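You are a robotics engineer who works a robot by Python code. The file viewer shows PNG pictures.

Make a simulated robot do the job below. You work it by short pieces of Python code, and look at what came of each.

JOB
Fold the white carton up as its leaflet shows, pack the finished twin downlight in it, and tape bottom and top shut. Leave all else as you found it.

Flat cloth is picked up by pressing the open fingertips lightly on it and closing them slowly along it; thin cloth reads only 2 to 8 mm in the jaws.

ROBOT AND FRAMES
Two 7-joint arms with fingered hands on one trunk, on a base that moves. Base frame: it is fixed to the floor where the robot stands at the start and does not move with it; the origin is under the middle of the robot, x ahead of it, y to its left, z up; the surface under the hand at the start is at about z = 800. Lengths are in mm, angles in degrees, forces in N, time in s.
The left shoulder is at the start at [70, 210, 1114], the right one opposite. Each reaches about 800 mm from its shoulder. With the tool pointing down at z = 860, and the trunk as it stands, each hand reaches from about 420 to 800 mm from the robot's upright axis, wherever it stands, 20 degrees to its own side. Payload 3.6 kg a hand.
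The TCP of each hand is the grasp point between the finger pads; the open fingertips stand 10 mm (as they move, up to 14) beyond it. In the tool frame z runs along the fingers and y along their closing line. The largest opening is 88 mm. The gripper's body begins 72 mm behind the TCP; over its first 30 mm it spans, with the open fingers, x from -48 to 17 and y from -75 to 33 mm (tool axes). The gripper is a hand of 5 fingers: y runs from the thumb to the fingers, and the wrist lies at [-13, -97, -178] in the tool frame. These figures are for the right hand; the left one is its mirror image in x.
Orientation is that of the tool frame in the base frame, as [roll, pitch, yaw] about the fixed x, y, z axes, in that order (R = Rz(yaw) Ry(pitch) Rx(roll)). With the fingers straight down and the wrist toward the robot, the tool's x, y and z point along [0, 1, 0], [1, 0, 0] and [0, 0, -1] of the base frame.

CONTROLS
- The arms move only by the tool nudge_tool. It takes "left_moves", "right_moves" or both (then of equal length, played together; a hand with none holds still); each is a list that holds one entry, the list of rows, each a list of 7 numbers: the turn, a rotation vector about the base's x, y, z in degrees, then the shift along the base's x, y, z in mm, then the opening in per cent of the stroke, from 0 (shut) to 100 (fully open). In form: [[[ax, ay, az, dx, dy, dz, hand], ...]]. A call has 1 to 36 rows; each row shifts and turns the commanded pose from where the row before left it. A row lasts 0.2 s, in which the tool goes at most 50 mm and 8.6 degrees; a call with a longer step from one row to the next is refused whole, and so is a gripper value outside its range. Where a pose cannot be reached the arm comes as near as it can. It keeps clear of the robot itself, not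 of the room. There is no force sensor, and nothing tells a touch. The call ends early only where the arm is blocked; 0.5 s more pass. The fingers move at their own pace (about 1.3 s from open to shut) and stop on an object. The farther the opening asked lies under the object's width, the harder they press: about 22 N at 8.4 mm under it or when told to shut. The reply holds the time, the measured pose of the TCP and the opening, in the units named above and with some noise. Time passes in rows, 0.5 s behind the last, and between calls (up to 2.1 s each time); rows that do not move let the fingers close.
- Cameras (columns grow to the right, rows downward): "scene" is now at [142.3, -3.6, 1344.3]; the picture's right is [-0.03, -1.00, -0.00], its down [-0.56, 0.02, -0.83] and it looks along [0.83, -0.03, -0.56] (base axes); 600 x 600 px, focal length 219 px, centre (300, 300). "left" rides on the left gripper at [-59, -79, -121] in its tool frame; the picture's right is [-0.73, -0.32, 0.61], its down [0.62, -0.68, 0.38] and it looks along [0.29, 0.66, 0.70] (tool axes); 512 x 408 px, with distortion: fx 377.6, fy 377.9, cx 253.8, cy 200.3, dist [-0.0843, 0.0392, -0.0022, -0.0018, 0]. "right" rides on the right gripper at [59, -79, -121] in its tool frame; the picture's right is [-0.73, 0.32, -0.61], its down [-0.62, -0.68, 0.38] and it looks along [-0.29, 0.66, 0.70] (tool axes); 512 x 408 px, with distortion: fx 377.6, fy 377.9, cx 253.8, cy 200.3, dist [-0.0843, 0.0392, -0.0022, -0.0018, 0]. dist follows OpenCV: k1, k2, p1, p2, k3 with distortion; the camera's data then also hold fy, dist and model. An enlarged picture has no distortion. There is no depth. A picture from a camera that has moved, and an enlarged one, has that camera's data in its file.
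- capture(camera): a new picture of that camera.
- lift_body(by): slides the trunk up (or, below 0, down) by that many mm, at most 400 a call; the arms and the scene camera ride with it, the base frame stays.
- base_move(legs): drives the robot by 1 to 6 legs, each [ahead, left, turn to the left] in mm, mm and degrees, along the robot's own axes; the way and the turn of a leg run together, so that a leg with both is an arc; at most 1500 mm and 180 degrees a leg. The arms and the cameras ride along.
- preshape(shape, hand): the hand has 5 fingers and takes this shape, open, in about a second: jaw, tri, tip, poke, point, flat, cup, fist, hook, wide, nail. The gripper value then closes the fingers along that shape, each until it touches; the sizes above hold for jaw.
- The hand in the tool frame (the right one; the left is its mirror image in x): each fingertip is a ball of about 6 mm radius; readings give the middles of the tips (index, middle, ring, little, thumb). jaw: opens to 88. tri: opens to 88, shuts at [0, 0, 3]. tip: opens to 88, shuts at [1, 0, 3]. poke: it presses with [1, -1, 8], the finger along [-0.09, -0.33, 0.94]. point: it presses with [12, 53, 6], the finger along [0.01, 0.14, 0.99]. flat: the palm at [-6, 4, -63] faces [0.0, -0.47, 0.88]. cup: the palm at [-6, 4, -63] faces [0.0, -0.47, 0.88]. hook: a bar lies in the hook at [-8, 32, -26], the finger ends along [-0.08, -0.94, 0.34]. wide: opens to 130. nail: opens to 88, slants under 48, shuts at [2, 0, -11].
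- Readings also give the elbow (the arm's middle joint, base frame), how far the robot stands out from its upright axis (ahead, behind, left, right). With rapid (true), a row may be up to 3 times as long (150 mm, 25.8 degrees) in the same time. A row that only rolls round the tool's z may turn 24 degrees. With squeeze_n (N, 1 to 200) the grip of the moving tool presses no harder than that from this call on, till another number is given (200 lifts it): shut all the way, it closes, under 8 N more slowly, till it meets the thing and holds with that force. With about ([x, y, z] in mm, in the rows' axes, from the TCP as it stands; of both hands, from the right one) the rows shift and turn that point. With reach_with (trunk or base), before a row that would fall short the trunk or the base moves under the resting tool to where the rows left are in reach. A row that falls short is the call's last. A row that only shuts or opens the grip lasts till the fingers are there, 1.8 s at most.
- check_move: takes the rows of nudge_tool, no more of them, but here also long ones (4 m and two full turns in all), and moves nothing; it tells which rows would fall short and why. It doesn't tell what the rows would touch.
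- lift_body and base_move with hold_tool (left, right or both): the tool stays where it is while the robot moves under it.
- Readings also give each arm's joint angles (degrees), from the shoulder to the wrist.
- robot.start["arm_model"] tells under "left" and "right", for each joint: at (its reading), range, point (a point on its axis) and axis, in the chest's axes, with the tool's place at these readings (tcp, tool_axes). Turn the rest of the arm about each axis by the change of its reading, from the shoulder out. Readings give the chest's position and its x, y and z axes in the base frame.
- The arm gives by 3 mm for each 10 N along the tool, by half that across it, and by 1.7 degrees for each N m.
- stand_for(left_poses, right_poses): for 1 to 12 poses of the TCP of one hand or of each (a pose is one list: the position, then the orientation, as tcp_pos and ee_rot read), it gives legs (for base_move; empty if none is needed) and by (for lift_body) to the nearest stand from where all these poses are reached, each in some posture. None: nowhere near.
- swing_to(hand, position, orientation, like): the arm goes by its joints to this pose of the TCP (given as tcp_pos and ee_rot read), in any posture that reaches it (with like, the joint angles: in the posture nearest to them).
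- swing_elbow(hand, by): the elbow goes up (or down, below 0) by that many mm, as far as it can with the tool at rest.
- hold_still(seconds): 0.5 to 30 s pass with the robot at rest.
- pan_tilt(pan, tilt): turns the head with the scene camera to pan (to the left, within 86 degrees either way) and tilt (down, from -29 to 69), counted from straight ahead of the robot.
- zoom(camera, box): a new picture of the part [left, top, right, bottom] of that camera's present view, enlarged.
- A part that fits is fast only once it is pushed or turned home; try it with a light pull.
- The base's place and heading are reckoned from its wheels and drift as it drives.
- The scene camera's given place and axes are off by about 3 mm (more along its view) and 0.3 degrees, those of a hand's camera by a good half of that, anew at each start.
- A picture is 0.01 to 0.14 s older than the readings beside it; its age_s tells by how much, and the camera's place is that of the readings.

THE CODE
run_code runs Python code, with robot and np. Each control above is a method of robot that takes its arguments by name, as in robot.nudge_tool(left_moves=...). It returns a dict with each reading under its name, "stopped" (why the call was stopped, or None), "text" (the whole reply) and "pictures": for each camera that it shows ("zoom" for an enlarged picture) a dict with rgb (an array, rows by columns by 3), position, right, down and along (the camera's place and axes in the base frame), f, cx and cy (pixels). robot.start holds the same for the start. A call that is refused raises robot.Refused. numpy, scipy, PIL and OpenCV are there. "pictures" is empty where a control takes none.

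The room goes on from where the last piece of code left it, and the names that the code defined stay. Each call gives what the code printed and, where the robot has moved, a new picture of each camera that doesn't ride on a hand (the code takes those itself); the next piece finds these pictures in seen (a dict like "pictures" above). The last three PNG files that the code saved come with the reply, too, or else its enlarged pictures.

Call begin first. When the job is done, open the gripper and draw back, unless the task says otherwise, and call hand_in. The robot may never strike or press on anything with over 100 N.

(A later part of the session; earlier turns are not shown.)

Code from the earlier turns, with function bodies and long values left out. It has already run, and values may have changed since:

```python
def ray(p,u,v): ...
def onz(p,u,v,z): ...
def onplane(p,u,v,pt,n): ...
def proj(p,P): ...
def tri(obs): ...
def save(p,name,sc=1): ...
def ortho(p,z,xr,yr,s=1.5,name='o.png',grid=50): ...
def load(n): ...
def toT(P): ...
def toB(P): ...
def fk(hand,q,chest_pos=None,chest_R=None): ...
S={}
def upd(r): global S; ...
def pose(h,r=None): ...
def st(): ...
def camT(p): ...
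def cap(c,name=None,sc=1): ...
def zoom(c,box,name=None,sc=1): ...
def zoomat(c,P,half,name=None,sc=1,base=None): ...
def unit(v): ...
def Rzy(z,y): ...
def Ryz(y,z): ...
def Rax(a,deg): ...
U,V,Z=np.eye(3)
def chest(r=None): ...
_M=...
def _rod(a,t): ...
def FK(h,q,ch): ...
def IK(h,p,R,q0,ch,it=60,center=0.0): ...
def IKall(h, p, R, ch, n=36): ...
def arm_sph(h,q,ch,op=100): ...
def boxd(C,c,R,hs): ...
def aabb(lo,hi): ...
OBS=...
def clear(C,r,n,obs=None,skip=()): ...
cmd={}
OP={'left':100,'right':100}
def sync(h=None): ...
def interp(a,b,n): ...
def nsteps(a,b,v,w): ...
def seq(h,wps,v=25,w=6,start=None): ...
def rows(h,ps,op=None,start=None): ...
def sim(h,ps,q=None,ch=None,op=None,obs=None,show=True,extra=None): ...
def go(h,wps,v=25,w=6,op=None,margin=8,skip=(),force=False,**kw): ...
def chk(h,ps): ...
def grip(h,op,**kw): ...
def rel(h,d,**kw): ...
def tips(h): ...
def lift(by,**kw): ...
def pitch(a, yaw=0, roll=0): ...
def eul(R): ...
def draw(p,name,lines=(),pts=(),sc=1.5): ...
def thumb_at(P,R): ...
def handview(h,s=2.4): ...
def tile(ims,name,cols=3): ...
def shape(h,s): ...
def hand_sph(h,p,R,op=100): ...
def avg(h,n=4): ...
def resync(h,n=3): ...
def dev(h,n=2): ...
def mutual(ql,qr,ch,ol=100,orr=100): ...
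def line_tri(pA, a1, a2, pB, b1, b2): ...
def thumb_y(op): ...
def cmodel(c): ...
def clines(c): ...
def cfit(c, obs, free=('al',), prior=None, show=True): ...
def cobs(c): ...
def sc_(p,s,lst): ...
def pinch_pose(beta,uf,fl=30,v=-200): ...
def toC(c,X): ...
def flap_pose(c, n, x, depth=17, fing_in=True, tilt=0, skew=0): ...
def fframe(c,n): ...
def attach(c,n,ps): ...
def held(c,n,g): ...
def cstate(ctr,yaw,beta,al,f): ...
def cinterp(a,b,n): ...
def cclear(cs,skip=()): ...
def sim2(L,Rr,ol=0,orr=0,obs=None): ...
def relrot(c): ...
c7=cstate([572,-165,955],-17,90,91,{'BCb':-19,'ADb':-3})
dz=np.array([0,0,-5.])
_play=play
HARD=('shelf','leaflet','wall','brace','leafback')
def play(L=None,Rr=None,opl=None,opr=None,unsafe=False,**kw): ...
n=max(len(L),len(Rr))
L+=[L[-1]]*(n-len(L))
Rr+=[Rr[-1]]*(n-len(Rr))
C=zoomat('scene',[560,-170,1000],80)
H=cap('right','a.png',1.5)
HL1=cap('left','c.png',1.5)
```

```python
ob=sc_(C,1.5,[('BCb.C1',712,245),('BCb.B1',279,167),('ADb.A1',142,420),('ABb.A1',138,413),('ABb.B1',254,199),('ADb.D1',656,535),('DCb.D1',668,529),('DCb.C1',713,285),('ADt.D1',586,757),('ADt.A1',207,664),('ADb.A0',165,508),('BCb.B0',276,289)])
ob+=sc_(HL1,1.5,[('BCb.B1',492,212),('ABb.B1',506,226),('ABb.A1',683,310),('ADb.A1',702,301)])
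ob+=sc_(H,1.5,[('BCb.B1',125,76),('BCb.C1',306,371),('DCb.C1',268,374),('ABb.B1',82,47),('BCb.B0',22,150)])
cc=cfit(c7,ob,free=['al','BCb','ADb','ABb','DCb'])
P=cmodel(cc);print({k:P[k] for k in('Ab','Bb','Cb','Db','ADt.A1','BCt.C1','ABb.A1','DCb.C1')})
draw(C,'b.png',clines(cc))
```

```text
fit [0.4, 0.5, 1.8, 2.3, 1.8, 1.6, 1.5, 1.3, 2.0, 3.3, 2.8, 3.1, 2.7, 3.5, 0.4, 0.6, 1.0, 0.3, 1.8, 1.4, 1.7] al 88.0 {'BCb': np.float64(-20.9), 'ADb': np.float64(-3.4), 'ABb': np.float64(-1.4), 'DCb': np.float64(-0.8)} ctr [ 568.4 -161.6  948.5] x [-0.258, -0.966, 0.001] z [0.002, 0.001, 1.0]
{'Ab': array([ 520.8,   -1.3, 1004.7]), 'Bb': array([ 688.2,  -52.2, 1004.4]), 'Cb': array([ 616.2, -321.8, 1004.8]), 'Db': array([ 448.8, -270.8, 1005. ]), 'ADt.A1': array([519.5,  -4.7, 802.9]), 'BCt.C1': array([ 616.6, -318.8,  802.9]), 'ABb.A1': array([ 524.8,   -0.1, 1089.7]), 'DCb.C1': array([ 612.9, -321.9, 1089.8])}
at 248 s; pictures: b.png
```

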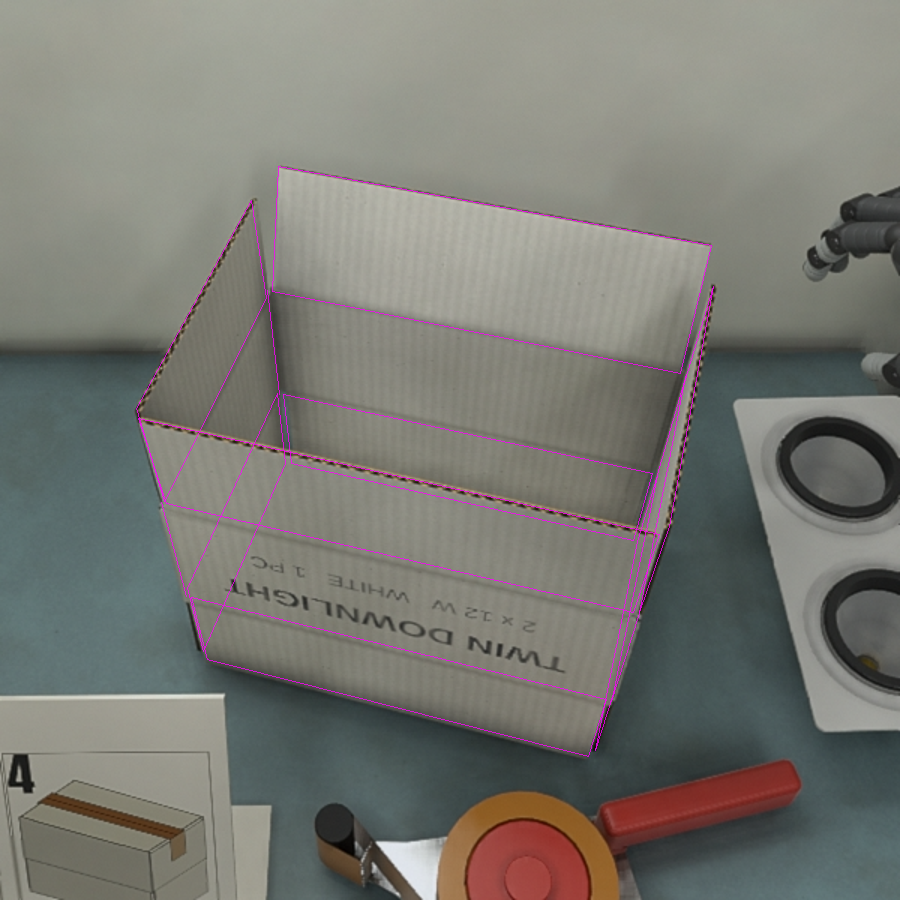

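```python
def hinge(c,n):
    P=cmodel(c);a=P[f'{n}.{n[0]}0'];b=P[f'{n}.{n[1]}0'];up=c['R'][:,2]*(1 if n[2]=='b' else -1);e=unit(b-a)
    inn=np.cross(up,e);inn*=np.sign((P['ctr']-a)@inn);return (a+b)/2,e,up,inn
def push_pose(h,c,n,ang,rad,a,off=0,gap=0,yaw=0):
    m,e,up,inn=hinge(c,n);t=np.radians(ang);d=np.cos(t)*up+np.sin(t)*inn;out=np.sin(t)*up-np.cos(t)*inn
    R=Rax(Z,np.degrees(np.arctan2(inn[1],inn[0]))+yaw)@pitch(a)
    ball=m+e*off+rad*d+(8+gap)*out
    return ball-R@np.array([-9 if h=='right' else 9,5,2.]),R
def fold_path(h,c,n,a0,a1,ang0,ang1,N,r0=76,r1=62,yaw=0,off=0):
    return [push_pose(h,c,n,ang0+(ang1-ang0)*t,r0+(r1-r0)*t,a0+(a1-a0)*t,off=off,yaw=yaw) for t in np.arange(0,N+1)/N]
def pad(L,Rr):
    n=max(len(L),len(Rr));return L+[L[-1]]*(n-len(L)),Rr+[Rr[-1]]*(n-len(Rr))
for yl,yr in[(0,0),(20,-15),(30,-25)]:
    FLp=fold_path('left',cc,'ABb',35,5,0,118,24,yaw=yl);FRp=fold_path('right',cc,'DCb',35,5,0,118,24,yaw=yr)
    L=seq('left',[push_pose('left',cc,'ABb',0,120,35,gap=40,yaw=yl),push_pose('left',cc,'ABb',0,76,35,gap=15,yaw=yl)]);Rr=seq('right',[push_pose('right',cc,'DCb',0,120,35,gap=30,yaw=yr),push_pose('right',cc,'DCb',0,76,35,gap=15,yaw=yr)])
    L,Rr=pad(L,Rr);O2={**OBS,**{k:v for k,v in cobs(cc).items() if k in('ADb','BCb','AD','BC','AB','DC')}}
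    print(yl,yr);sim2(L+FLp,Rr+FRp,0,0,obs=O2)
```

```text
0 0
left 41 rows; unreachable [(10, 7, 3), (11, 16, 7), (12, 26, 12)] 31 | clear {'AD': (49, 'i', 39), 'ADb': (16, 'cam', 40), 'BC': (67, 'l', 37), 'BCb': (67, 'l', 37), 'AB': (32, 'thMCP', 40)} | q [71, 8, -118, 29, 157, -64, -110]
right 41 rows; unreachable [] 0 | clear {'shelf': (-14, 'fa2', 6), 'AD': (67, 'i', 34), 'ADb': (24, 'cam', 40), 'DC': (24, 'thMCP', 40), 'BC': (50, 'l', 37), 'BCb': (50, 'l', 37)} | q [88, 23, -145, 72, 20, 22, 65]
mutual (102, 'pip2', 'pip2') 36
20 -15
left 38 rows; unreachable [] 0 | clear {'AD': (58, 'thMCP', 37), 'ADb': (-6, 'cam', 37), 'BC': (56, 'l', 34), 'BCb': (56, 'l', 34), 'AB': (28, 'thMCP', 37)} | q [81, 8, -146, 43, 13, 44, 71]
right 38 rows; unreachable [] 0 | clear {'shelf': (6, 'fa2', 4), 'AD': (62, 'thMCP', 37), 'ADb': (-1, 'cam', 37), 'DC': (26, 'thMCP', 37), 'BC': (51, 'l', 35), 'BCb': (52, 'l', 33)} | q [87, 27, -140, 80, 33, 5, 60]
mutual (105, 'pip1', 'pip1') 32
30 -25
left 37 rows; unreachable [] 0 | clear {'AD': (54, 'thMCP', 35), 'ADb': (-4, 'cam', 36), 'BC': (55, 'pip3', 36), 'BCb': (55, 'pip3', 36), 'AB': (31, 'thMCP', 36)} | q [84, 11, -146, 53, 18, 32, 73]
right 37 rows; unreachable [] 0 | clear {'shelf': (18, 'elbow', 27), 'AD': (58, 'thMCP', 36), 'ADb': (-8, 'cam', 36), 'DC': (29, 'thMCP', 36), 'BC': (51, 'pip3', 36), 'BCb': (51, 'pip3', 36)} | q [80, 34, -125, 85, 46, -9, 43]
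mutual (103, 'pip1', 'pip1') 31
at 248 s; pictures: none, as the robot has not moved
```

```python
lib4=r'''
def selfmotion(h,q,ch,step=4,N=60):
    # postures with the same tool pose, both ways from q
    p,R,_,_=FK(h,q,ch);rg=_M[h][5];out={0:np.array(q,float)}
    for sg in(1,-1):
        qq=np.array(q,float);prev=None
        for k in range(1,N):
            t,Rt,pts,axs=FK(h,qq,ch);J=np.vstack([np.cross(axs,t-pts).T,200*axs.T]);n=np.linalg.svd(J)[2][-1]
            if prev is None:
                n*=sg*np.sign(FK(h,qq+n,ch)[2][3][2]-pts[3][2])
            elif n@prev<0: n=-n
            prev=n;q2=qq+step*n
            if np.any((q2<rg[:,0]+1)&(n<0)) or np.any((q2>rg[:,1]-1)&(n>0)): break
            qq,e,a=IK(h,p,R,q2,ch);out[sg*k]=qq
    return [out[k] for k in sorted(out)]
def jmargin(h,qs):
    rg=_M[h][5];Q=np.array(qs);m=np.minimum(Q-rg[:,0],rg[:,1]-Q);m[:,3]=np.minimum(m[:,3],Q[:,3]-12);j=int(m.min(0).argmin());return round(float(m.min())),j+1
def elbow_options(h,ps,q=None,ch=None,op=None,obs=None,every=4,extra=None):
    ch=ch or chest();q=S[h+'_joint angles'] if q is None else q;e0=FK(h,q,ch)[2][3][2]
    for qq in selfmotion(h,q,ch)[::every]:
        qs,bad,best=sim(h,ps,q=qq,ch=ch,op=op,obs=obs,show=False,extra=extra);k=min(best,key=lambda k:best[k][0])
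        print(' dz',round(FK(h,qq,ch)[2][3][2]-e0),'bad',len(bad),'jm',jmargin(h,qs),k,best[k],np.round(qs[-1]).astype(int).tolist())
'''
exec(lib4);open('lib4.py','w').write(lib4)
def offs(c,n,amt): return amt*np.sign(hinge(c,n)[1]@U)
yl,yr=28,-28
FLp=fold_path('left',cc,'ABb',35,8,0,118,24,yaw=yl,off=offs(cc,'ABb',28));FRp=fold_path('right',cc,'DCb',35,8,0,118,24,yaw=yr,off=offs(cc,'DCb',28))
L=seq('left',[push_pose('left',cc,'ABb',0,120,35,gap=40,yaw=yl,off=offs(cc,'ABb',28)),push_pose('left',cc,'ABb',0,76,35,gap=15,yaw=yl,off=offs(cc,'ABb',28))]);Rr=seq('right',[push_pose('right',cc,'DCb',0,120,35,gap=30,yaw=yr,off=offs(cc,'DCb',28)),push_pose('right',cc,'DCb',0,76,35,gap=15,yaw=yr,off=offs(cc,'DCb',28))])
ch=chest();ch=(ch[0],ch[1])
print('L');elbow_options('left',L+FLp,op=0,obs=O2,every=6)
print('R');elbow_options('right',Rr+FRp,op=0,obs=O2,every=6)
```

```text
L
 dz -265 bad 0 jm (1, 6) ADb (-18, 'cam', 36) [52, 8, -47, 34, 87, -60, -80]
 dz -228 bad 0 jm (1, 6) ADb (-18, 'cam', 36) [52, 8, -48, 34, 87, -60, -80]
 dz -174 bad 0 jm (1, 6) ADb (-18, 'cam', 36) [52, 8, -47, 34, 87, -60, -80]
 dz -117 bad 0 jm (2, 6) ADb (-18, 'cam', 36) [53, 9, -51, 34, 91, -59, -80]
 dz -74 bad 0 jm (3, 6) ADb (-18, 'cam', 36) [55, 10, -58, 34, 98, -57, -80]
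 dz -49 bad 0 jm (5, 6) ADb (-18, 'cam', 36) [57, 11, -67, 34, 106, -55, -81]
 dz -33 bad 0 jm (7, 6) ADb (-18, 'cam', 36) [60, 12, -77, 34, 116, -52, -82]
 dz -20 bad 0 jm (9, 6) ADb (-18, 'cam', 36) [62, 12, -86, 34, 126, -50, -84]
 dz -8 bad 0 jm (9, 6) ADb (-18, 'cam', 36) [64, 12, -92, 34, 133, -48, -85]
 dz 4 bad 0 jm (1, 3) ADb (-18, 'cam', 36) [77, 5, -146, 34, 19, 44, 74]
 dz 20 bad 0 jm (1, 3) ADb (-18, 'cam', 36) [77, 5, -146, 34, 19, 44, 74]
R
 dz -221 bad 0 jm (1, 6) ADb (-18, 'cam', 29) [20, -6, 6, 79, 28, -70, -54]
 dz -220 bad 0 jm (13, 6) ADb (-18, 'cam', 29) [20, 4, -6, 79, 36, -64, -45]
 dz -200 bad 0 jm (24, 6) ADb (-18, 'cam', 29) [22, 14, -19, 79, 44, -57, -35]
 dz -162 bad 0 jm (31, 6) ADb (-18, 'cam', 29) [26, 23, -33, 79, 51, -50, -27]
 dz -116 bad 0 jm (35, 4) ADb (-18, 'cam', 29) [33, 30, -48, 79, 57, -42, -18]
 dz -74 bad 0 jm (35, 4) ADb (-18, 'cam', 29) [48, 37, -74, 79, 63, -29, -6]
 dz -43 bad 0 jm (31, 3) ADb (-18, 'cam', 29) [50, 37, -77, 79, 64, -28, -4]
 dz -20 bad 0 jm (35, 4) ADb (-18, 'cam', 29) [63, 38, -98, 79, 65, -18, 8]
 dz -3 bad 0 jm (26, 3) ADb (-18, 'cam', 29) [77, 34, -121, 79, 48, -7, 40]
 dz 12 bad 0 jm (20, 3) ADb (-18, 'cam', 29) [80, 32, -127, 79, 27, -5, 66]
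 dz 26 bad 0 jm (17, 3) ADb (-18, 'cam', 29) [81, 31, -130, 79, 7, -4, 87]
 dz 39 bad 0 jm (15, 3) ADb (-18, 'cam', 29) [83, 30, -132, 79, -11, -5, 108]
 dz 54 bad 0 jm (12, 3) ADb (-18, 'cam', 29) [84, 28, -135, 79, -31, -5, 129]
 dz 71 bad 0 jm (1, 7) ADb (-18, 'cam', 29) [42, 35, -64, 79, -119, 34, 170]
 dz 93 bad 4 jm (1, 7) ADb (-18, 'cam', 29) [86, 26, -140, 79, -49, -7, 151]
at 248 s; pictures: none, as the robot has not moved
```

```python
def hand_clear(h,c,n,ps,angs,op=0,ignore=('i','m','r','l','th')):
    best=(999,)
    for (p,R),t in zip(ps,angs):
        c2=dict(c);c2['f']=dict(c['f']);c2['f'][n]=t;O=cobs(c2);Cc,r,nm=hand_sph(h,p,R,op)
        for k,o in O.items():
            d=boxd(Cc,*o)-r
            if k==n: d=np.where([x in ignore or x.startswith('pip') or x=='thIP' for x in nm],999,d)
            i=int(d.argmin())
            if d[i]<best[0]: best=(round(d[i]),k,nm[i],round(t))
    return best
for h,n,sg in(('left','ABb',1),('right','DCb',-1)):
  for yw in(0,10,20):
    for a0,a1 in((25,0),(15,-5),(25,-8)):
      for of in(15,35):
        ps=fold_path(h,cc,n,a0,a1,0,118,12,yaw=sg*yw,off=offs(cc,n,of))
        ch=chest();ch=(ch[0]+[0,0,-40],ch[1])
        ok=[max([s[1] for s in IKall(h,p,R,ch,24)] or [-1]) for p,R in ps[::6]]
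        print(h,yw,a0,a1,of,hand_clear(h,cc,n,ps,np.linspace(0,118,13)),np.round(ok))
```

```text
left 0 25 0 15 (24, 'ABb', 'thMCP', 118) [-1 -1 -1]
left 0 25 0 35 (19, 'BC', 'l', 108) [-1 -1 -1]
left 0 15 -5 15 (21, 'ADb', 'cam', 118) [-1.  8. -1.]
left 0 15 -5 35 (19, 'BC', 'l', 108) [-1 -1 -1]
left 0 25 -8 15 (20, 'ADb', 'cam', 118) [-1.  4. 13.]
left 0 25 -8 35 (19, 'BC', 'l', 108) [-1 -1 -1]
left 10 25 0 15 (7, 'ADb', 'cam', 118) [-1. 19. 22.]
left 10 25 0 35 (19, 'BC', 'l', 108) [-1.  8. -1.]
left 10 15 -5 15 (7, 'ADb', 'cam', 118) [ 6. 22. 23.]
left 10 15 -5 35 (19, 'BC', 'l', 108) [-1. 15. -1.]
left 10 25 -8 15 (10, 'ADb', 'cam', 118) [-1. 21. 23.]
left 10 25 -8 35 (19, 'BC', 'l', 118) [-1. 13. -1.]
left 20 25 0 15 (-7, 'ADb', 'cam', 118) [17. 31. 30.]
left 20 25 0 35 (7, 'ADb', 'cam', 118) [ 9. 27. 27.]
left 20 15 -5 15 (1, 'ADb', 'cam', 118) [22. 30. 30.]
left 20 15 -5 35 (14, 'ADb', 'cam', 118) [17. 28. 26.]
left 20 25 -8 15 (5, 'ADb', 'cam', 118) [17. 31. 31.]
left 20 25 -8 35 (18, 'ADb', 'cam', 118) [ 9. 28. 26.]
right 0 25 0 15 (24, 'DCb', 'thMCP', 118) [42. 44. 39.]
right 0 25 0 35 (15, 'BC', 'l', 108) [39. 41. 39.]
right 0 15 -5 15 (21, 'ADb', 'cam', 118) [42. 39. 40.]
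right 0 15 -5 35 (15, 'BC', 'l', 118) [39. 37. 40.]
right 0 25 -8 15 (20, 'ADb', 'cam', 118) [42. 41. 40.]
right 0 25 -8 35 (15, 'BC', 'l', 118) [39. 39. 38.]
right 10 25 0 15 (7, 'ADb', 'cam', 118) [50. 52. 43.]
right 10 25 0 35 (16, 'BC', 'l', 118) [51. 50. 42.]
right 10 15 -5 15 (7, 'ADb', 'cam', 118) [44. 44. 40.]
right 10 15 -5 35 (15, 'BC', 'l', 108) [49. 43. 40.]
right 10 25 -8 15 (10, 'ADb', 'cam', 118) [50. 48. 40.]
right 10 25 -8 35 (15, 'BC', 'l', 108) [51. 47. 41.]
right 20 25 0 15 (-7, 'ADb', 'cam', 118) [43. 49. 45.]
right 20 25 0 35 (7, 'ADb', 'cam', 118) [48. 55. 45.]
right 20 15 -5 15 (1, 'ADb', 'cam', 118) [43. 46. 40.]
right 20 15 -5 35 (14, 'ADb', 'cam', 118) [48. 46. 40.]
right 20 25 -8 15 (6, 'ADb', 'cam', 118) [43. 50. 40.]
right 20 25 -8 35 (14, 'BCb', 'pip3', 118) [48. 50. 41.]
at 248 s; pictures: none, as the robot has not moved
```

```python
lift(-40,hold_tool='both');st()
def short_plan(c,nL,nR,ang=118,z0=0):
    oL,oR=offs(c,nL,33),offs(c,nR,30)
    FLp=fold_path('left',c,nL,15,-7,0,ang,24,yaw=20,off=oL);FRp=fold_path('right',c,nR,22,0,0,ang,24,yaw=-10,off=oR)
    L=seq('left',[push_pose('left',c,nL,0,125,15,gap=45,yaw=20,off=oL),push_pose('left',c,nL,0,76,15,gap=24,yaw=20,off=oL)]);Rr=seq('right',[push_pose('right',c,nR,0,125,22,gap=35,yaw=-10,off=oR),push_pose('right',c,nR,0,76,22,gap=24,yaw=-10,off=oR)])
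    L,Rr=pad(L,Rr);return L,Rr,FLp,FRp
L,Rr,FLp,FRp=short_plan(cc,'ABb','DCb')
print('L');elbow_options('left',L+FLp,op=0,every=6)
print('R');elbow_options('right',Rr+FRp,op=0,every=6)
```

```text
left T [ 499.7  108.3 1189.5] y [0.81, -0.46, 0.37] z [0.32, -0.19, -0.93] open 43.2 jaw q [104, 82, -114, 125, 57, -25, 34] elb [ 138.2  372.6 1372.6]
right T [ 540.8 -369.2 1147.3] y [0.75, 0.43, 0.5] z [0.44, 0.25, -0.87] open 42.9 jaw q [60, 75, -77, 116, 31, -16, 48] elb [ 165.6 -637.5 1317.3]
base T [  -4.7 -138.4] 0.3 chest z 1365.7 t 249.5
L
 dz -250 bad 0 jm (1, 6) leaflet (85, 'fa1', 4) [69, 7, -84, 33, 105, -62, -72]
 dz -204 bad 0 jm (1, 6) leaflet (97, 'fa1', 5) [69, 7, -84, 33, 105, -62, -72]
 dz -144 bad 0 jm (1, 6) wall (106, 'wrist', 9) [69, 7, -84, 33, 105, -62, -72]
 dz -90 bad 0 jm (1, 6) wall (106, 'wrist', 9) [69, 7, -84, 33, 105, -62, -72]
 dz -57 bad 0 jm (1, 6) wall (106, 'wrist', 9) [69, 7, -84, 33, 105, -62, -72]
 dz -39 bad 0 jm (1, 6) wall (106, 'wrist', 9) [69, 7, -84, 33, 106, -62, -72]
 dz -26 bad 0 jm (1, 6) wall (106, 'wrist', 9) [69, 7, -86, 33, 107, -61, -72]
 dz -15 bad 0 jm (3, 6) wall (106, 'wrist', 9) [72, 7, -97, 33, 118, -58, -74]
 dz -4 bad 0 jm (5, 6) wall (106, 'wrist', 9) [75, 7, -106, 33, 128, -56, -75]
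 dz 9 bad 0 jm (6, 6) wall (106, 'wrist', 9) [76, 6, -112, 33, 135, -55, -77]
 dz 27 bad 0 jm (1, 3) wall (106, 'wrist', 9) [76, 6, -112, 33, 135, -55, -77]
R
 dz -239 bad 0 jm (1, 6) shelf (52, 'fa2', 5) [34, 17, -26, 75, 54, -73, -45]
 dz -227 bad 0 jm (1, 6) shelf (52, 'fa2', 5) [34, 17, -26, 75, 54, -73, -45]
 dz -195 bad 0 jm (9, 6) shelf (36, 'fa2', 5) [37, 22, -35, 75, 60, -68, -42]
 dz -148 bad 0 jm (19, 6) shelf (19, 'fa2', 5) [42, 27, -46, 75, 68, -62, -39]
 dz -99 bad 0 jm (26, 6) shelf (9, 'fa2', 5) [47, 31, -57, 75, 75, -55, -36]
 dz -60 bad 0 jm (31, 4) shelf (1, 'fa2', 5) [55, 34, -71, 75, 83, -48, -34]
 dz -32 bad 0 jm (31, 4) shelf (-5, 'fa2', 5) [64, 36, -87, 75, 93, -40, -34]
 dz -11 bad 0 jm (31, 5) shelf (-9, 'fa2', 5) [76, 35, -107, 75, 109, -30, -37]
 dz 5 bad 0 jm (1, 3) shelf (-4, 'fa2', 4) [95, 22, -146, 75, 3, 16, 94]
 dz 20 bad 0 jm (1, 3) shelf (-4, 'fa2', 4) [95, 22, -146, 75, 3, 16, 94]
 dz 35 bad 0 jm (1, 3) shelf (-4, 'fa2', 4) [95, 22, -146, 75, 3, 16, 94]
 dz 49 bad 0 jm (1, 3) shelf (-8, 'fa2', 5) [95, 22, -146, 75, 2, 16, 95]
 dz 65 bad 0 jm (8, 3) shelf (-11, 'fa2', 5) [92, 25, -139, 75, -19, 17, 111]
 dz 83 bad 0 jm (10, 3) shelf (-11, 'fa2', 5) [88, 29, -129, 75, -40, 20, 126]
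at 249 s; pictures: scene
```

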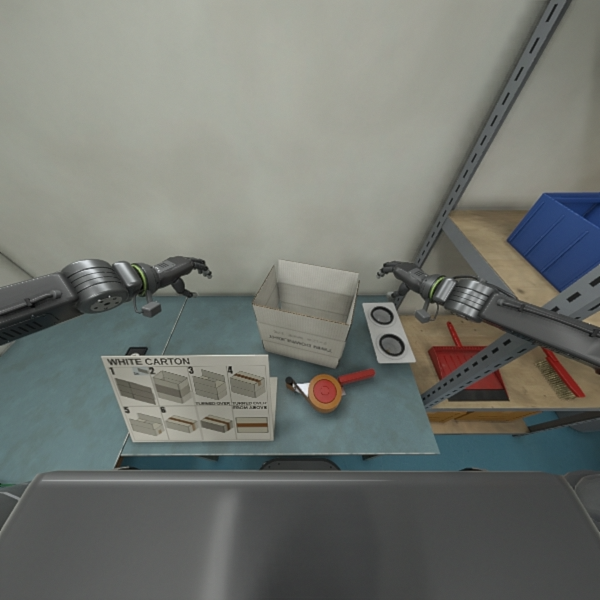

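```python
upd(robot.swing_elbow(hand='right',by=-175));grip('left',0);grip('right',0);resync('left',2);resync('right',2)
L,Rr,FLp,FRp=short_plan(cc,'ABb','DCb')
O2={**OBS,**cobs(cc)};sim2(L,Rr,0,0,obs=O2);print(chk('left',L+FLp)[:80]);print(chk('right',Rr+FRp)[:80])
play(L,Rr);st()
C=zoomat('scene',[560,-170,1000],100);draw(C,'b.png',clines(cc));H=cap('right','a.png',1.5);HL1=cap('left','c.png',1.5)
```

```text
off left [-0.7  1.7  2.1] [-0.  -0.1  0. ]
left 13 rows; unreachable [] 0 | clear {'BCb': (68, 'l', 12), 'ABb': (17, 'pip1', 12)} | q [77, 20, -93, 29, 144, -72, -94]
right 13 rows; unreachable [] 0 | clear {'shelf': (26, 'fa2', 5), 'DCb': (20, 'i', 8), 'BCb': (68, 'l', 8)} | q [26, 40, -20, 90, 91, -63, -54]
mutual (308, 'pip1', 'pip1') 12
every row is in reach
left fingertips at the last pose, as now bent (base frame)
every row is in reach
right fingertips at the last pose, as now bent (base frame
left T [ 637.3   -1.  1076.2] y [0.05, -0.96, 0.26] z [0.02, -0.26, -0.97] open 0.0 jaw q [76, 22, -91, 32, 142, -71, -94] elb [ 353.4  160.4 1297.6]
right T [ 542.7 -337.6 1077. ] y [0.42, 0.83, 0.37] z [0.17, 0.33, -0.93] open 0.2 jaw q [25, 40, -18, 91, 90, -64, -54] elb [ 194.9 -537.5 1160.8]
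base T [  -4.7 -138.4] 0.3 chest z 1365.9 t 263.6
at 264 s; pictures: scene, b.png, a.png, c.png
```

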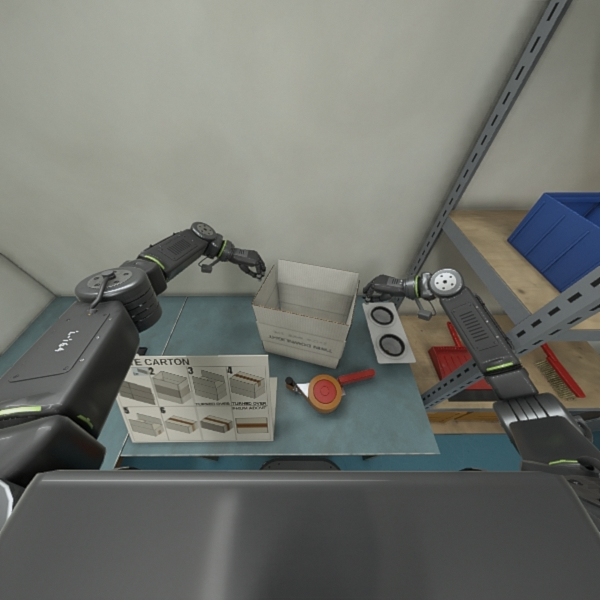

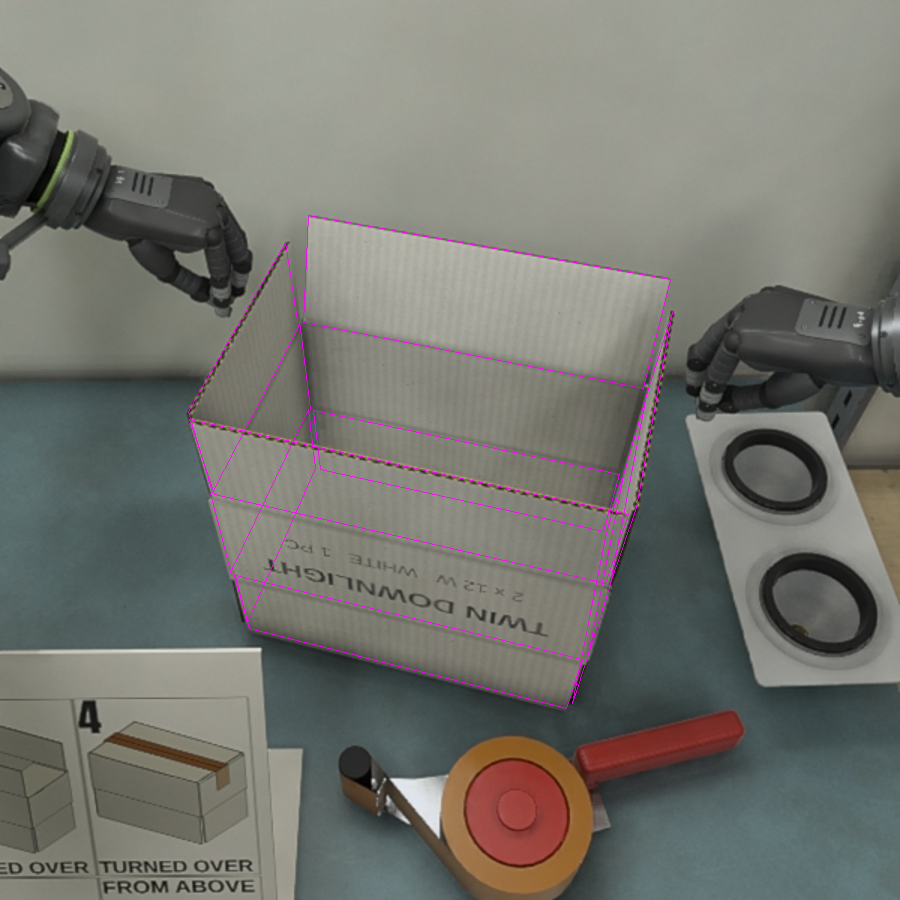

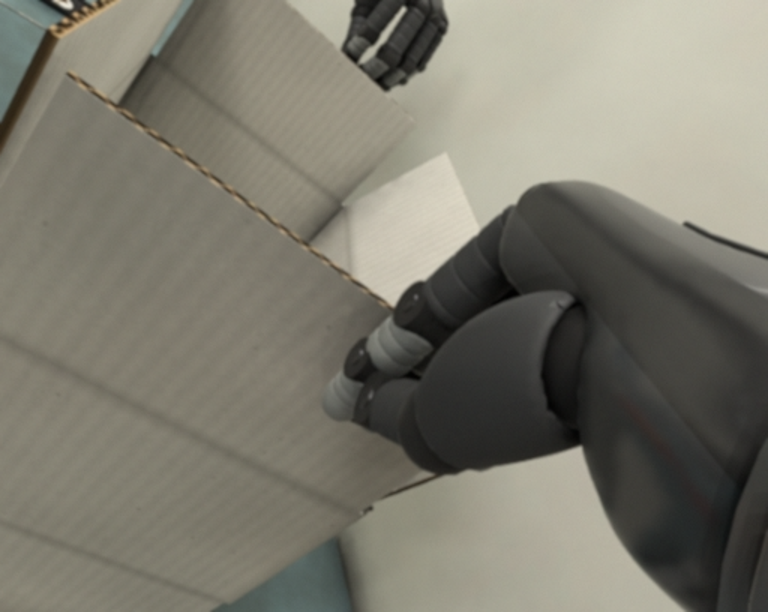

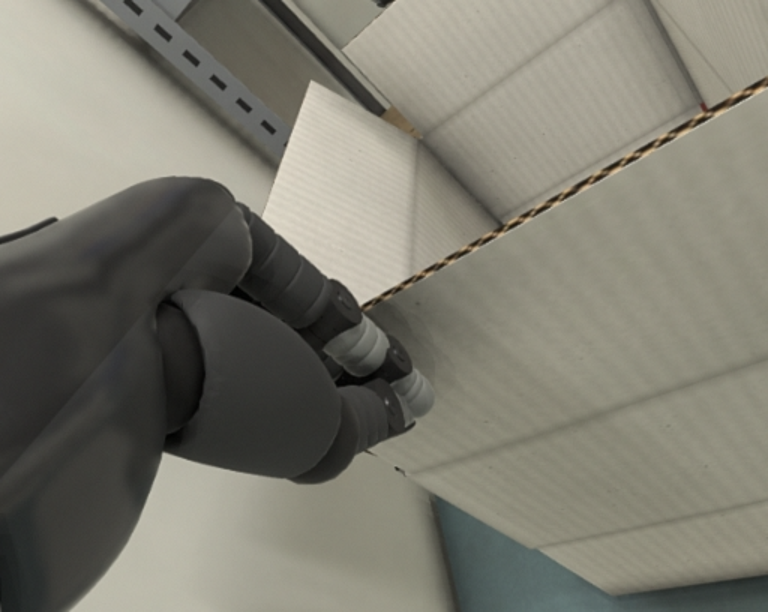

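```python
L=seq('left',[FLp[0]],6);Rr=seq('right',[FRp[0]],6);L,Rr=pad(L,Rr)
play(L+FLp[1:13],Rr+FRp[1:13]);
c=dict(cc);c['f']=dict(cc['f'],ABb=59,DCb=59)
C=zoomat('scene',[560,-170,1000],100);draw(C,'b.png',clines(c));H=cap('right','a.png',1.5);HL1=cap('left','c.png',1.5)
```

```text
off right [-0.1 -1.8  2.4] [0.1 0.  0.4]
at 267 s; pictures: scene, b.png, a.png, c.png
```

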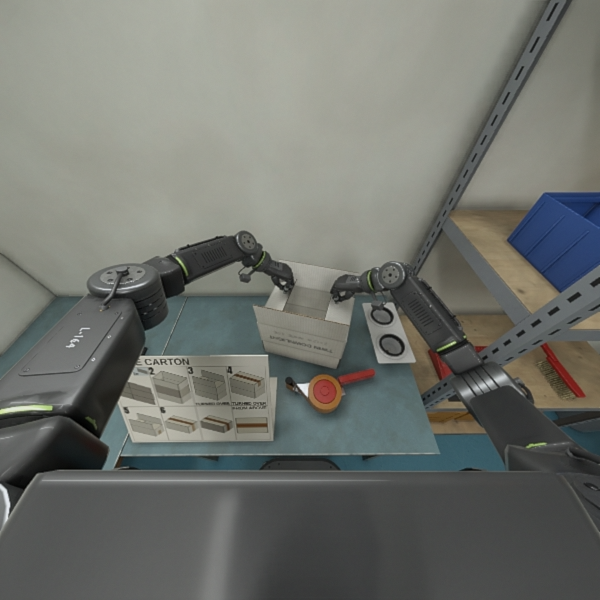

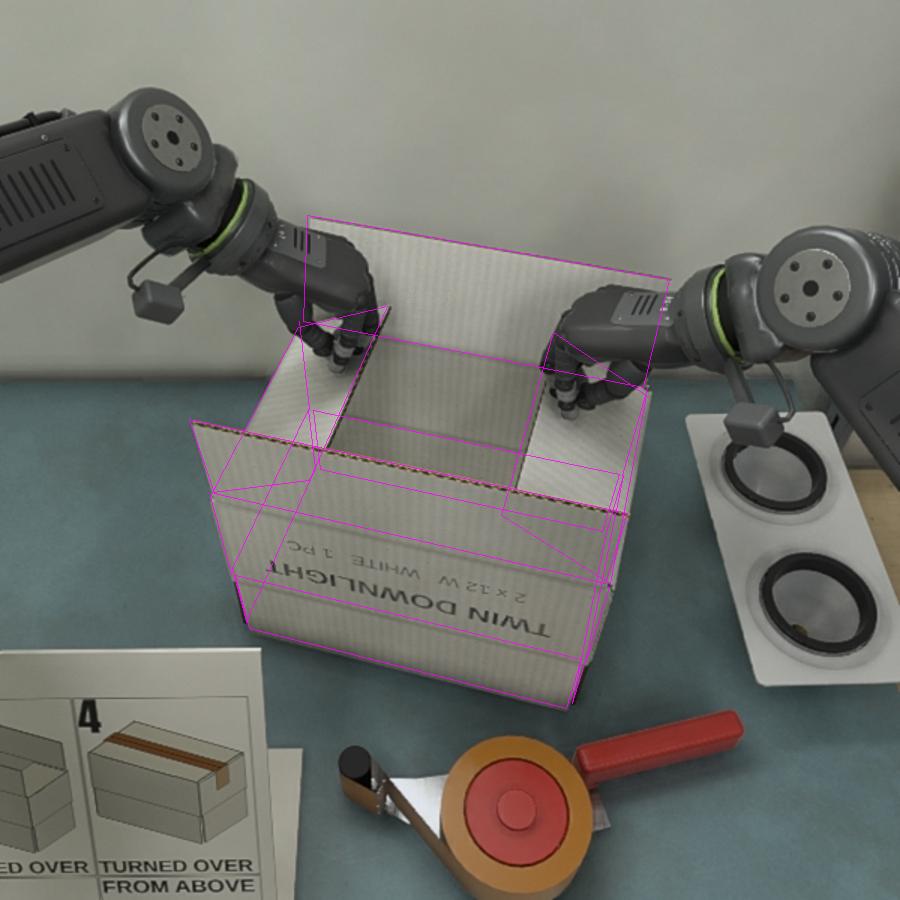

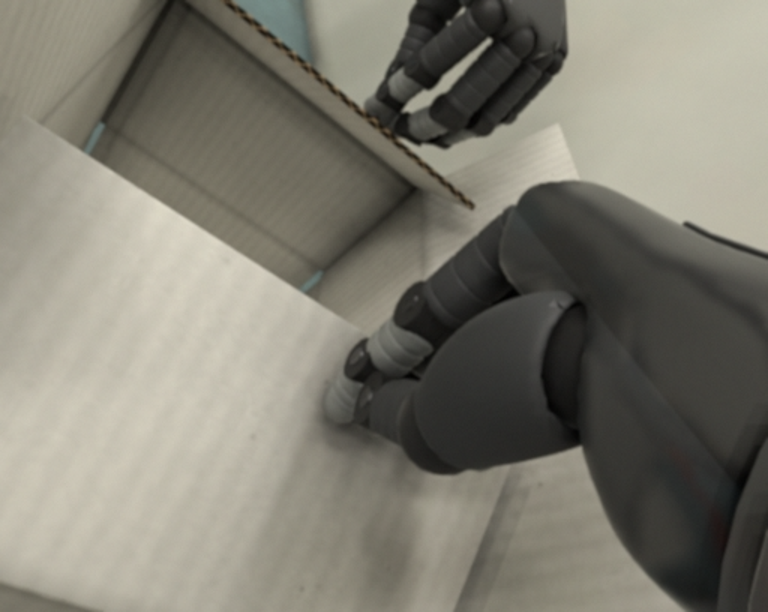

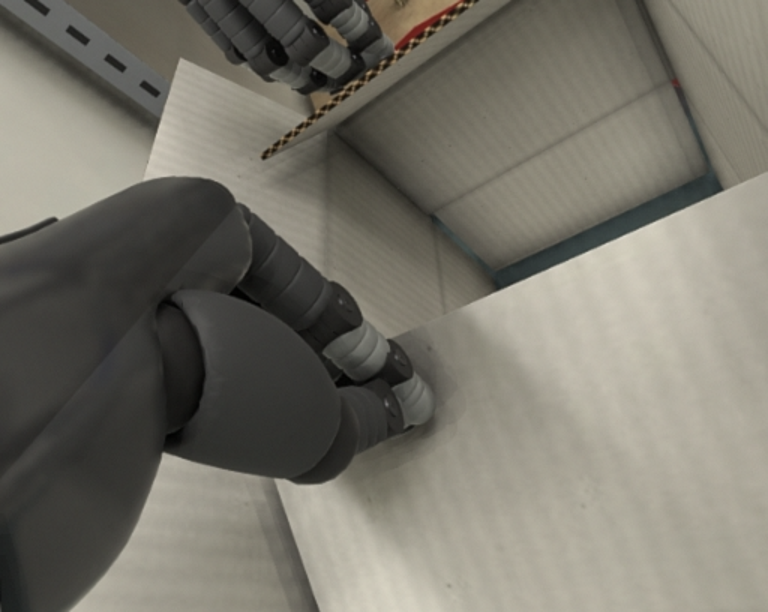

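```python
def dev2(n=2):
    d={h:[] for h in('left','right')}
    for i in range(n):
        upd(robot.hold_still(seconds=0.5))
        for h in d: d[h].append(pose(h)[0]-cmd[h][0])
    return {h:np.mean(v,0) for h,v in d.items()}
print(dev2())
play(FLp[13:19],FRp[13:19]);d0=dev2();print(88,d0)
for k in(20,22,24):
    play(FLp[k-1:k+1],FRp[k-1:k+1]);d=dev2();print(k*118/24,d)
    if max(d[h][2]-d0[h][2] for h in d)>3: break
c=dict(cc);c['f']=dict(cc['f'],ABb=k*118/24,DCb=k*118/24)
C=zoomat('scene',[560,-170,1000],100);draw(C,'b.png',clines(c));H=cap('right','a.png',1.5);HL1=cap('left','c.png',1.5)
```

```text
{'left': array([ 0.1, -1.3,  0.5]), 'right': array([-0.1, -1.6,  2.2])}
 off left [ 0.9 -3.2  2.5] [-0.4 -0.  -0.4]
 off right [-0.6 -0.6  2.9] [ 0.1 -0.   0.4]
88 {'left': array([ 0.9, -3.2,  2.1]), 'right': array([-0.5, -0.5,  2.5])}
 off left [ 0.8 -3.3  1.1] [-0.4 -0.3 -0.4]
98.33333333333333 {'left': array([ 0.7, -3.2,  0.9]), 'right': array([ 1.4, -0.2,  1.3])}
 off left [ 0.2 -2.8  1.1] [-0.5 -0.3 -0.4]
108.16666666666667 {'left': array([ 0.2, -2.8,  1. ]), 'right': array([-0. , -0.3,  0.8])}
 off left [ 0.6 -3.2  1. ] [-0.4  0.1 -0.3]
118.0 {'left': array([ 0.2, -2.3, -0.7]), 'right': array([ 1.2, -0.3,  1.6])}
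at 277 s; pictures: scene, b.png, a.png, c.png
```

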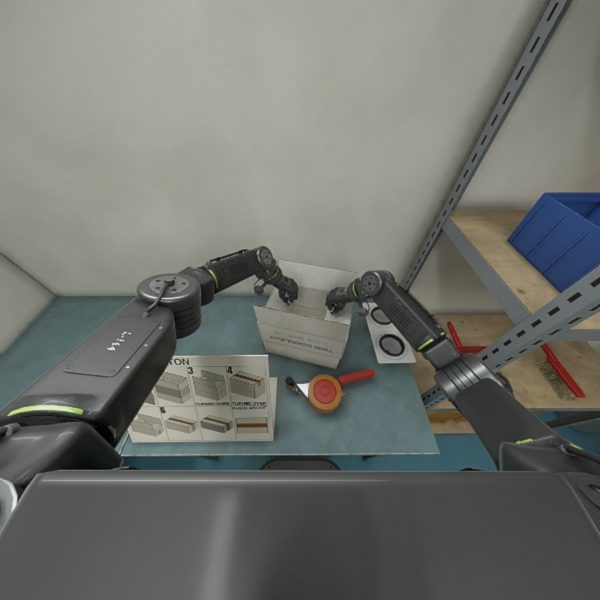

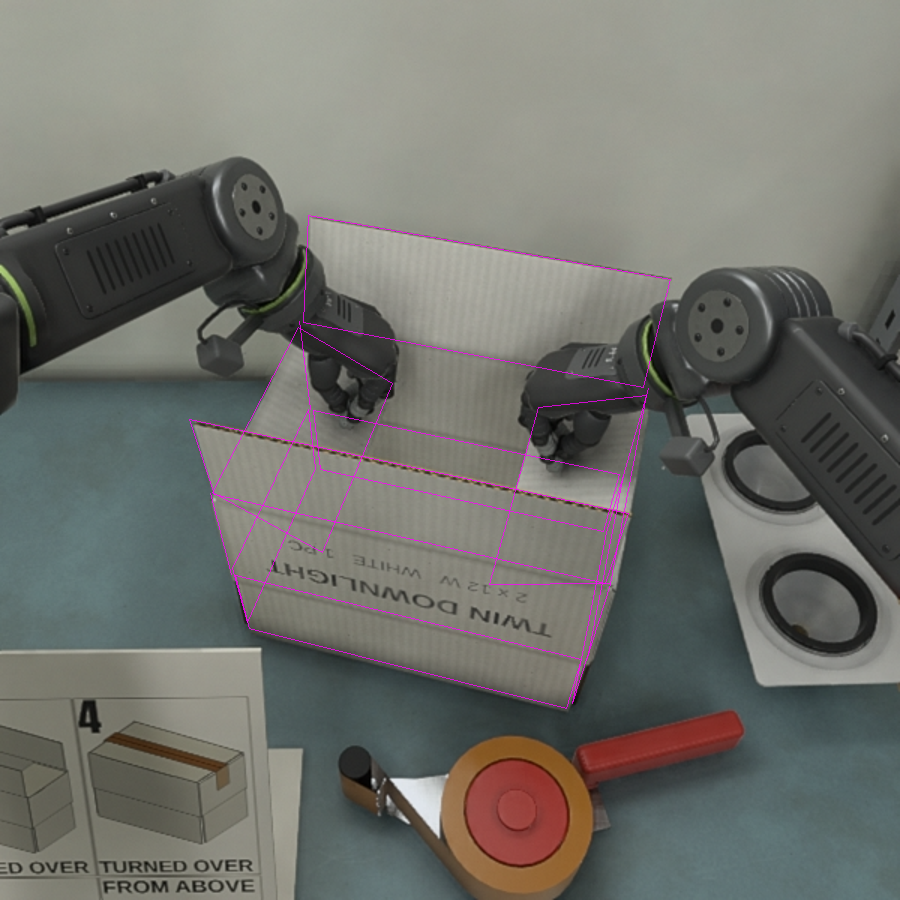

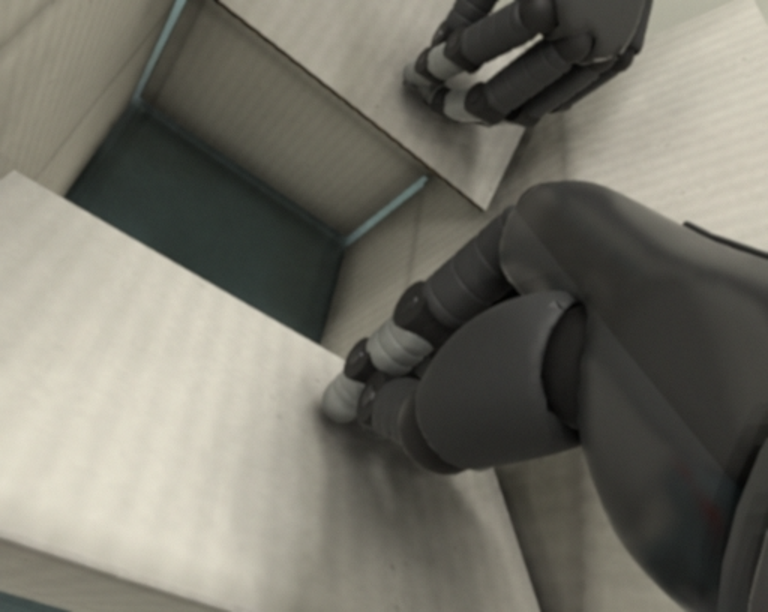

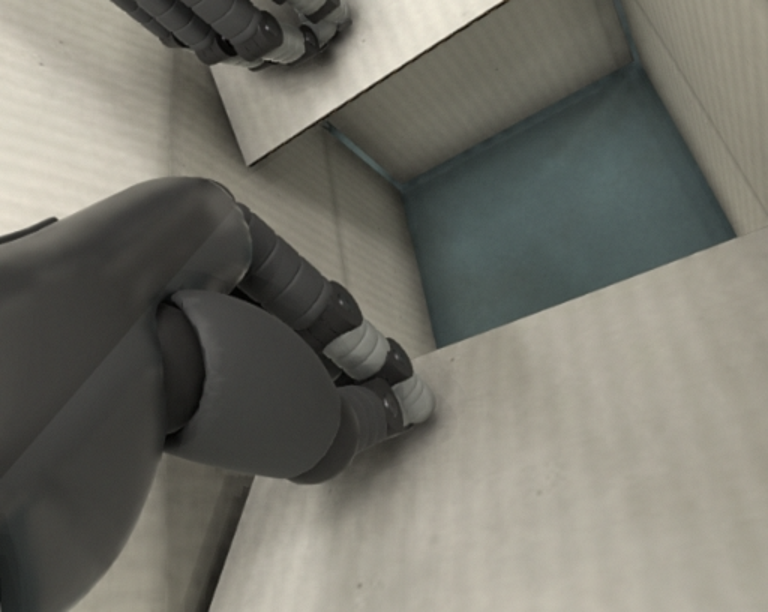

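```python
play(FLp[23:10:-1],FRp[23:10:-1]);upd(robot.hold_still(seconds=1))
c=dict(cc);c['f']=dict(cc['f'],ABb=90,DCb=90)
C=zoomat('scene',[560,-170,1000],100);draw(C,'b.png',clines(c));H=cap('right');HL1=cap('left');draw(H,'a.png',clines(c));draw(HL1,'c.png',clines(c))
```

```text
at 281 s; pictures: scene, b.png, a.png, c.png
```

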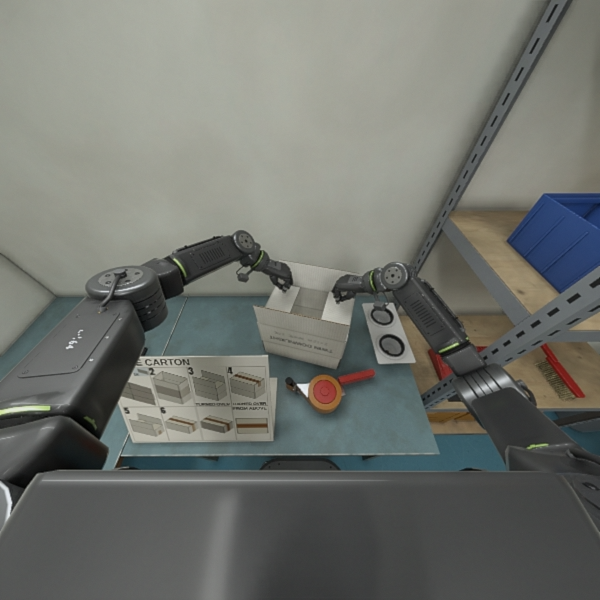

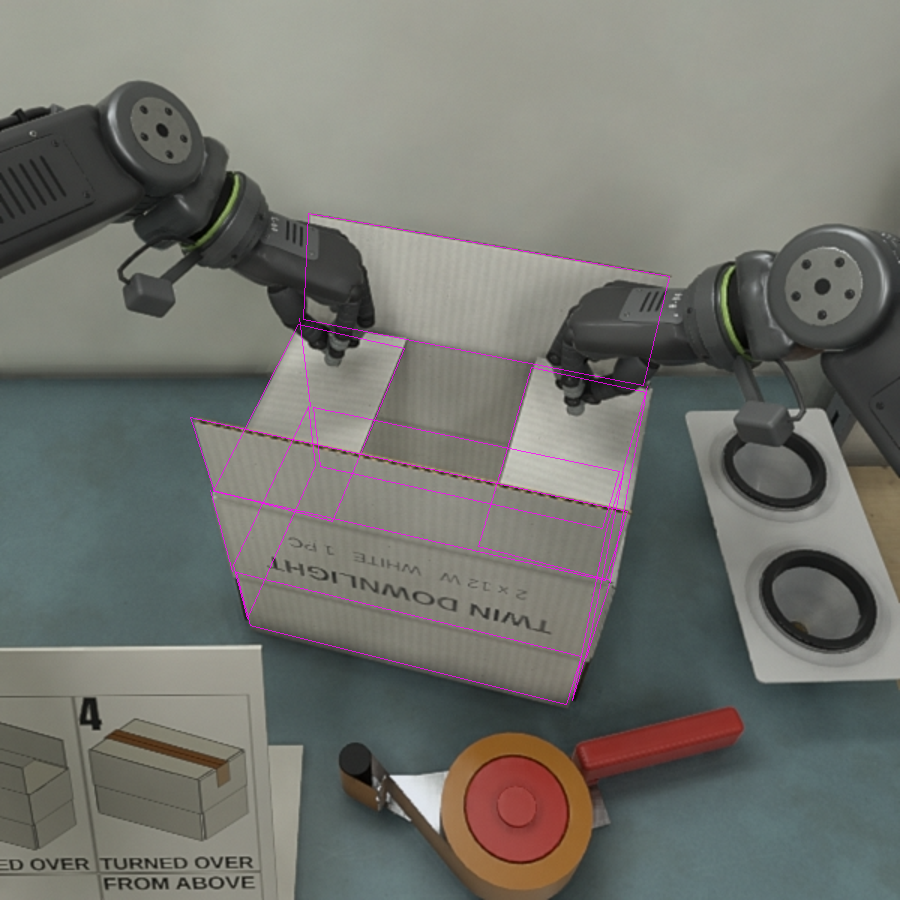

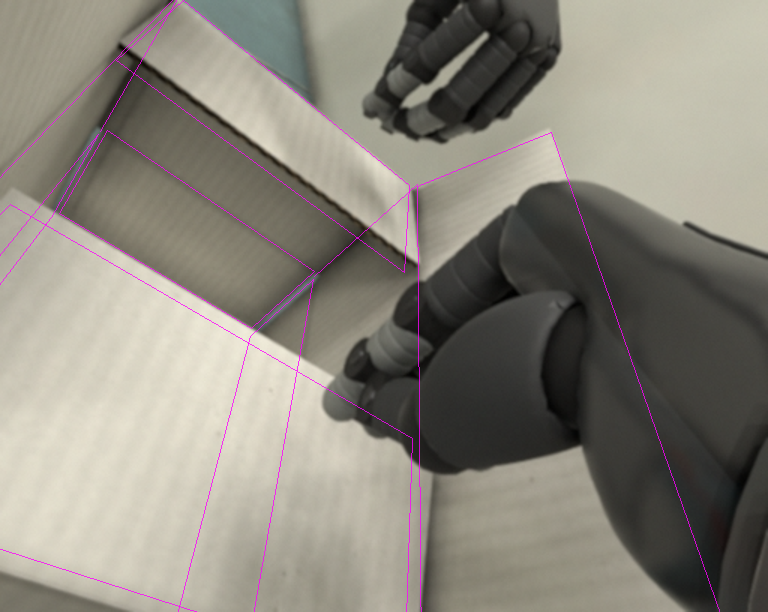

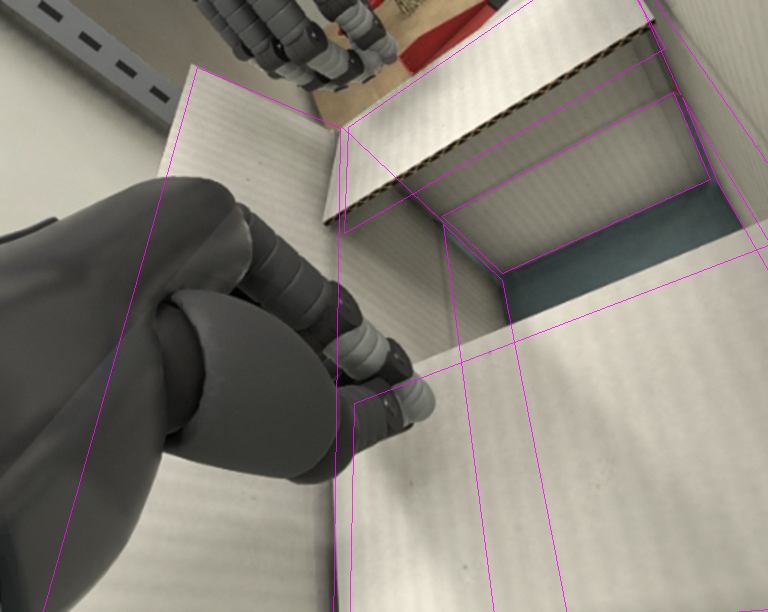

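```python
oL,oR=offs(cc,'ABb',33),offs(cc,'DCb',30)
eL=push_pose('left',cc,'ABb',124,62,-8,yaw=20,off=oL);eR=push_pose('right',cc,'DCb',124,62,-1,yaw=-10,off=oR)
play(FLp[12:]+[eL]*3+FLp[:11:-1],FRp[12:]+[eR]*3+FRp[:11:-1])
L=seq('left',[(cmd['left'][0]+[-10,40,60],None),([540,120,1170],pitch(20,-50))]);Rr=seq('right',[(cmd['right'][0]+[-10,-30,60],None),([500,-370,1160],pitch(30,40))]);L,Rr=pad(L,Rr)
sim2(L,Rr,0,0,obs={**OBS,**cobs(c)});play(L,Rr);st()
C=zoomat('scene',[560,-170,1000],85);draw(C,'b.png',clines(c))
```

```text
left 11 rows; unreachable [] 0 | clear {'ADb': (62, 'i', 5), 'BCb': (53, 'l', 0), 'AB': (64, 'th', 0), 'ABb': (53, 'm', 0)} | q [90, 73, -101, 102, 126, -29, -46]
right 11 rows; unreachable [] 0 | clear {'shelf': (42, 'fa4', 7), 'DC': (63, 'th', 0), 'DCb': (53, 'th', 0), 'BC': (66, 'r', 0), 'BCb': (46, 'l', 0)} | q [4, 50, -1, 120, 75, -47, -20]
mutual (145, 'pip1', 'pip1') 0
left T [ 539.7  118.2 1169.5] y [0.6, -0.72, 0.35] z [0.22, -0.27, -0.94] open 0.0 jaw q [87, 73, -98, 102, 125, -29, -46] elb [ 184.3  356.7 1359.6]
right T [ 500.8 -370.6 1159.7] y [0.66, 0.56, 0.5] z [0.38, 0.33, -0.87] open 0.2 jaw q [5, 56, -5, 119, 78, -41, -19] elb [ 110.8 -601.2 1198.8]
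base T [  -4.7 -138.4] 0.3 chest z 1368.9 t 290.4
at 290 s; pictures: scene, b.png
```

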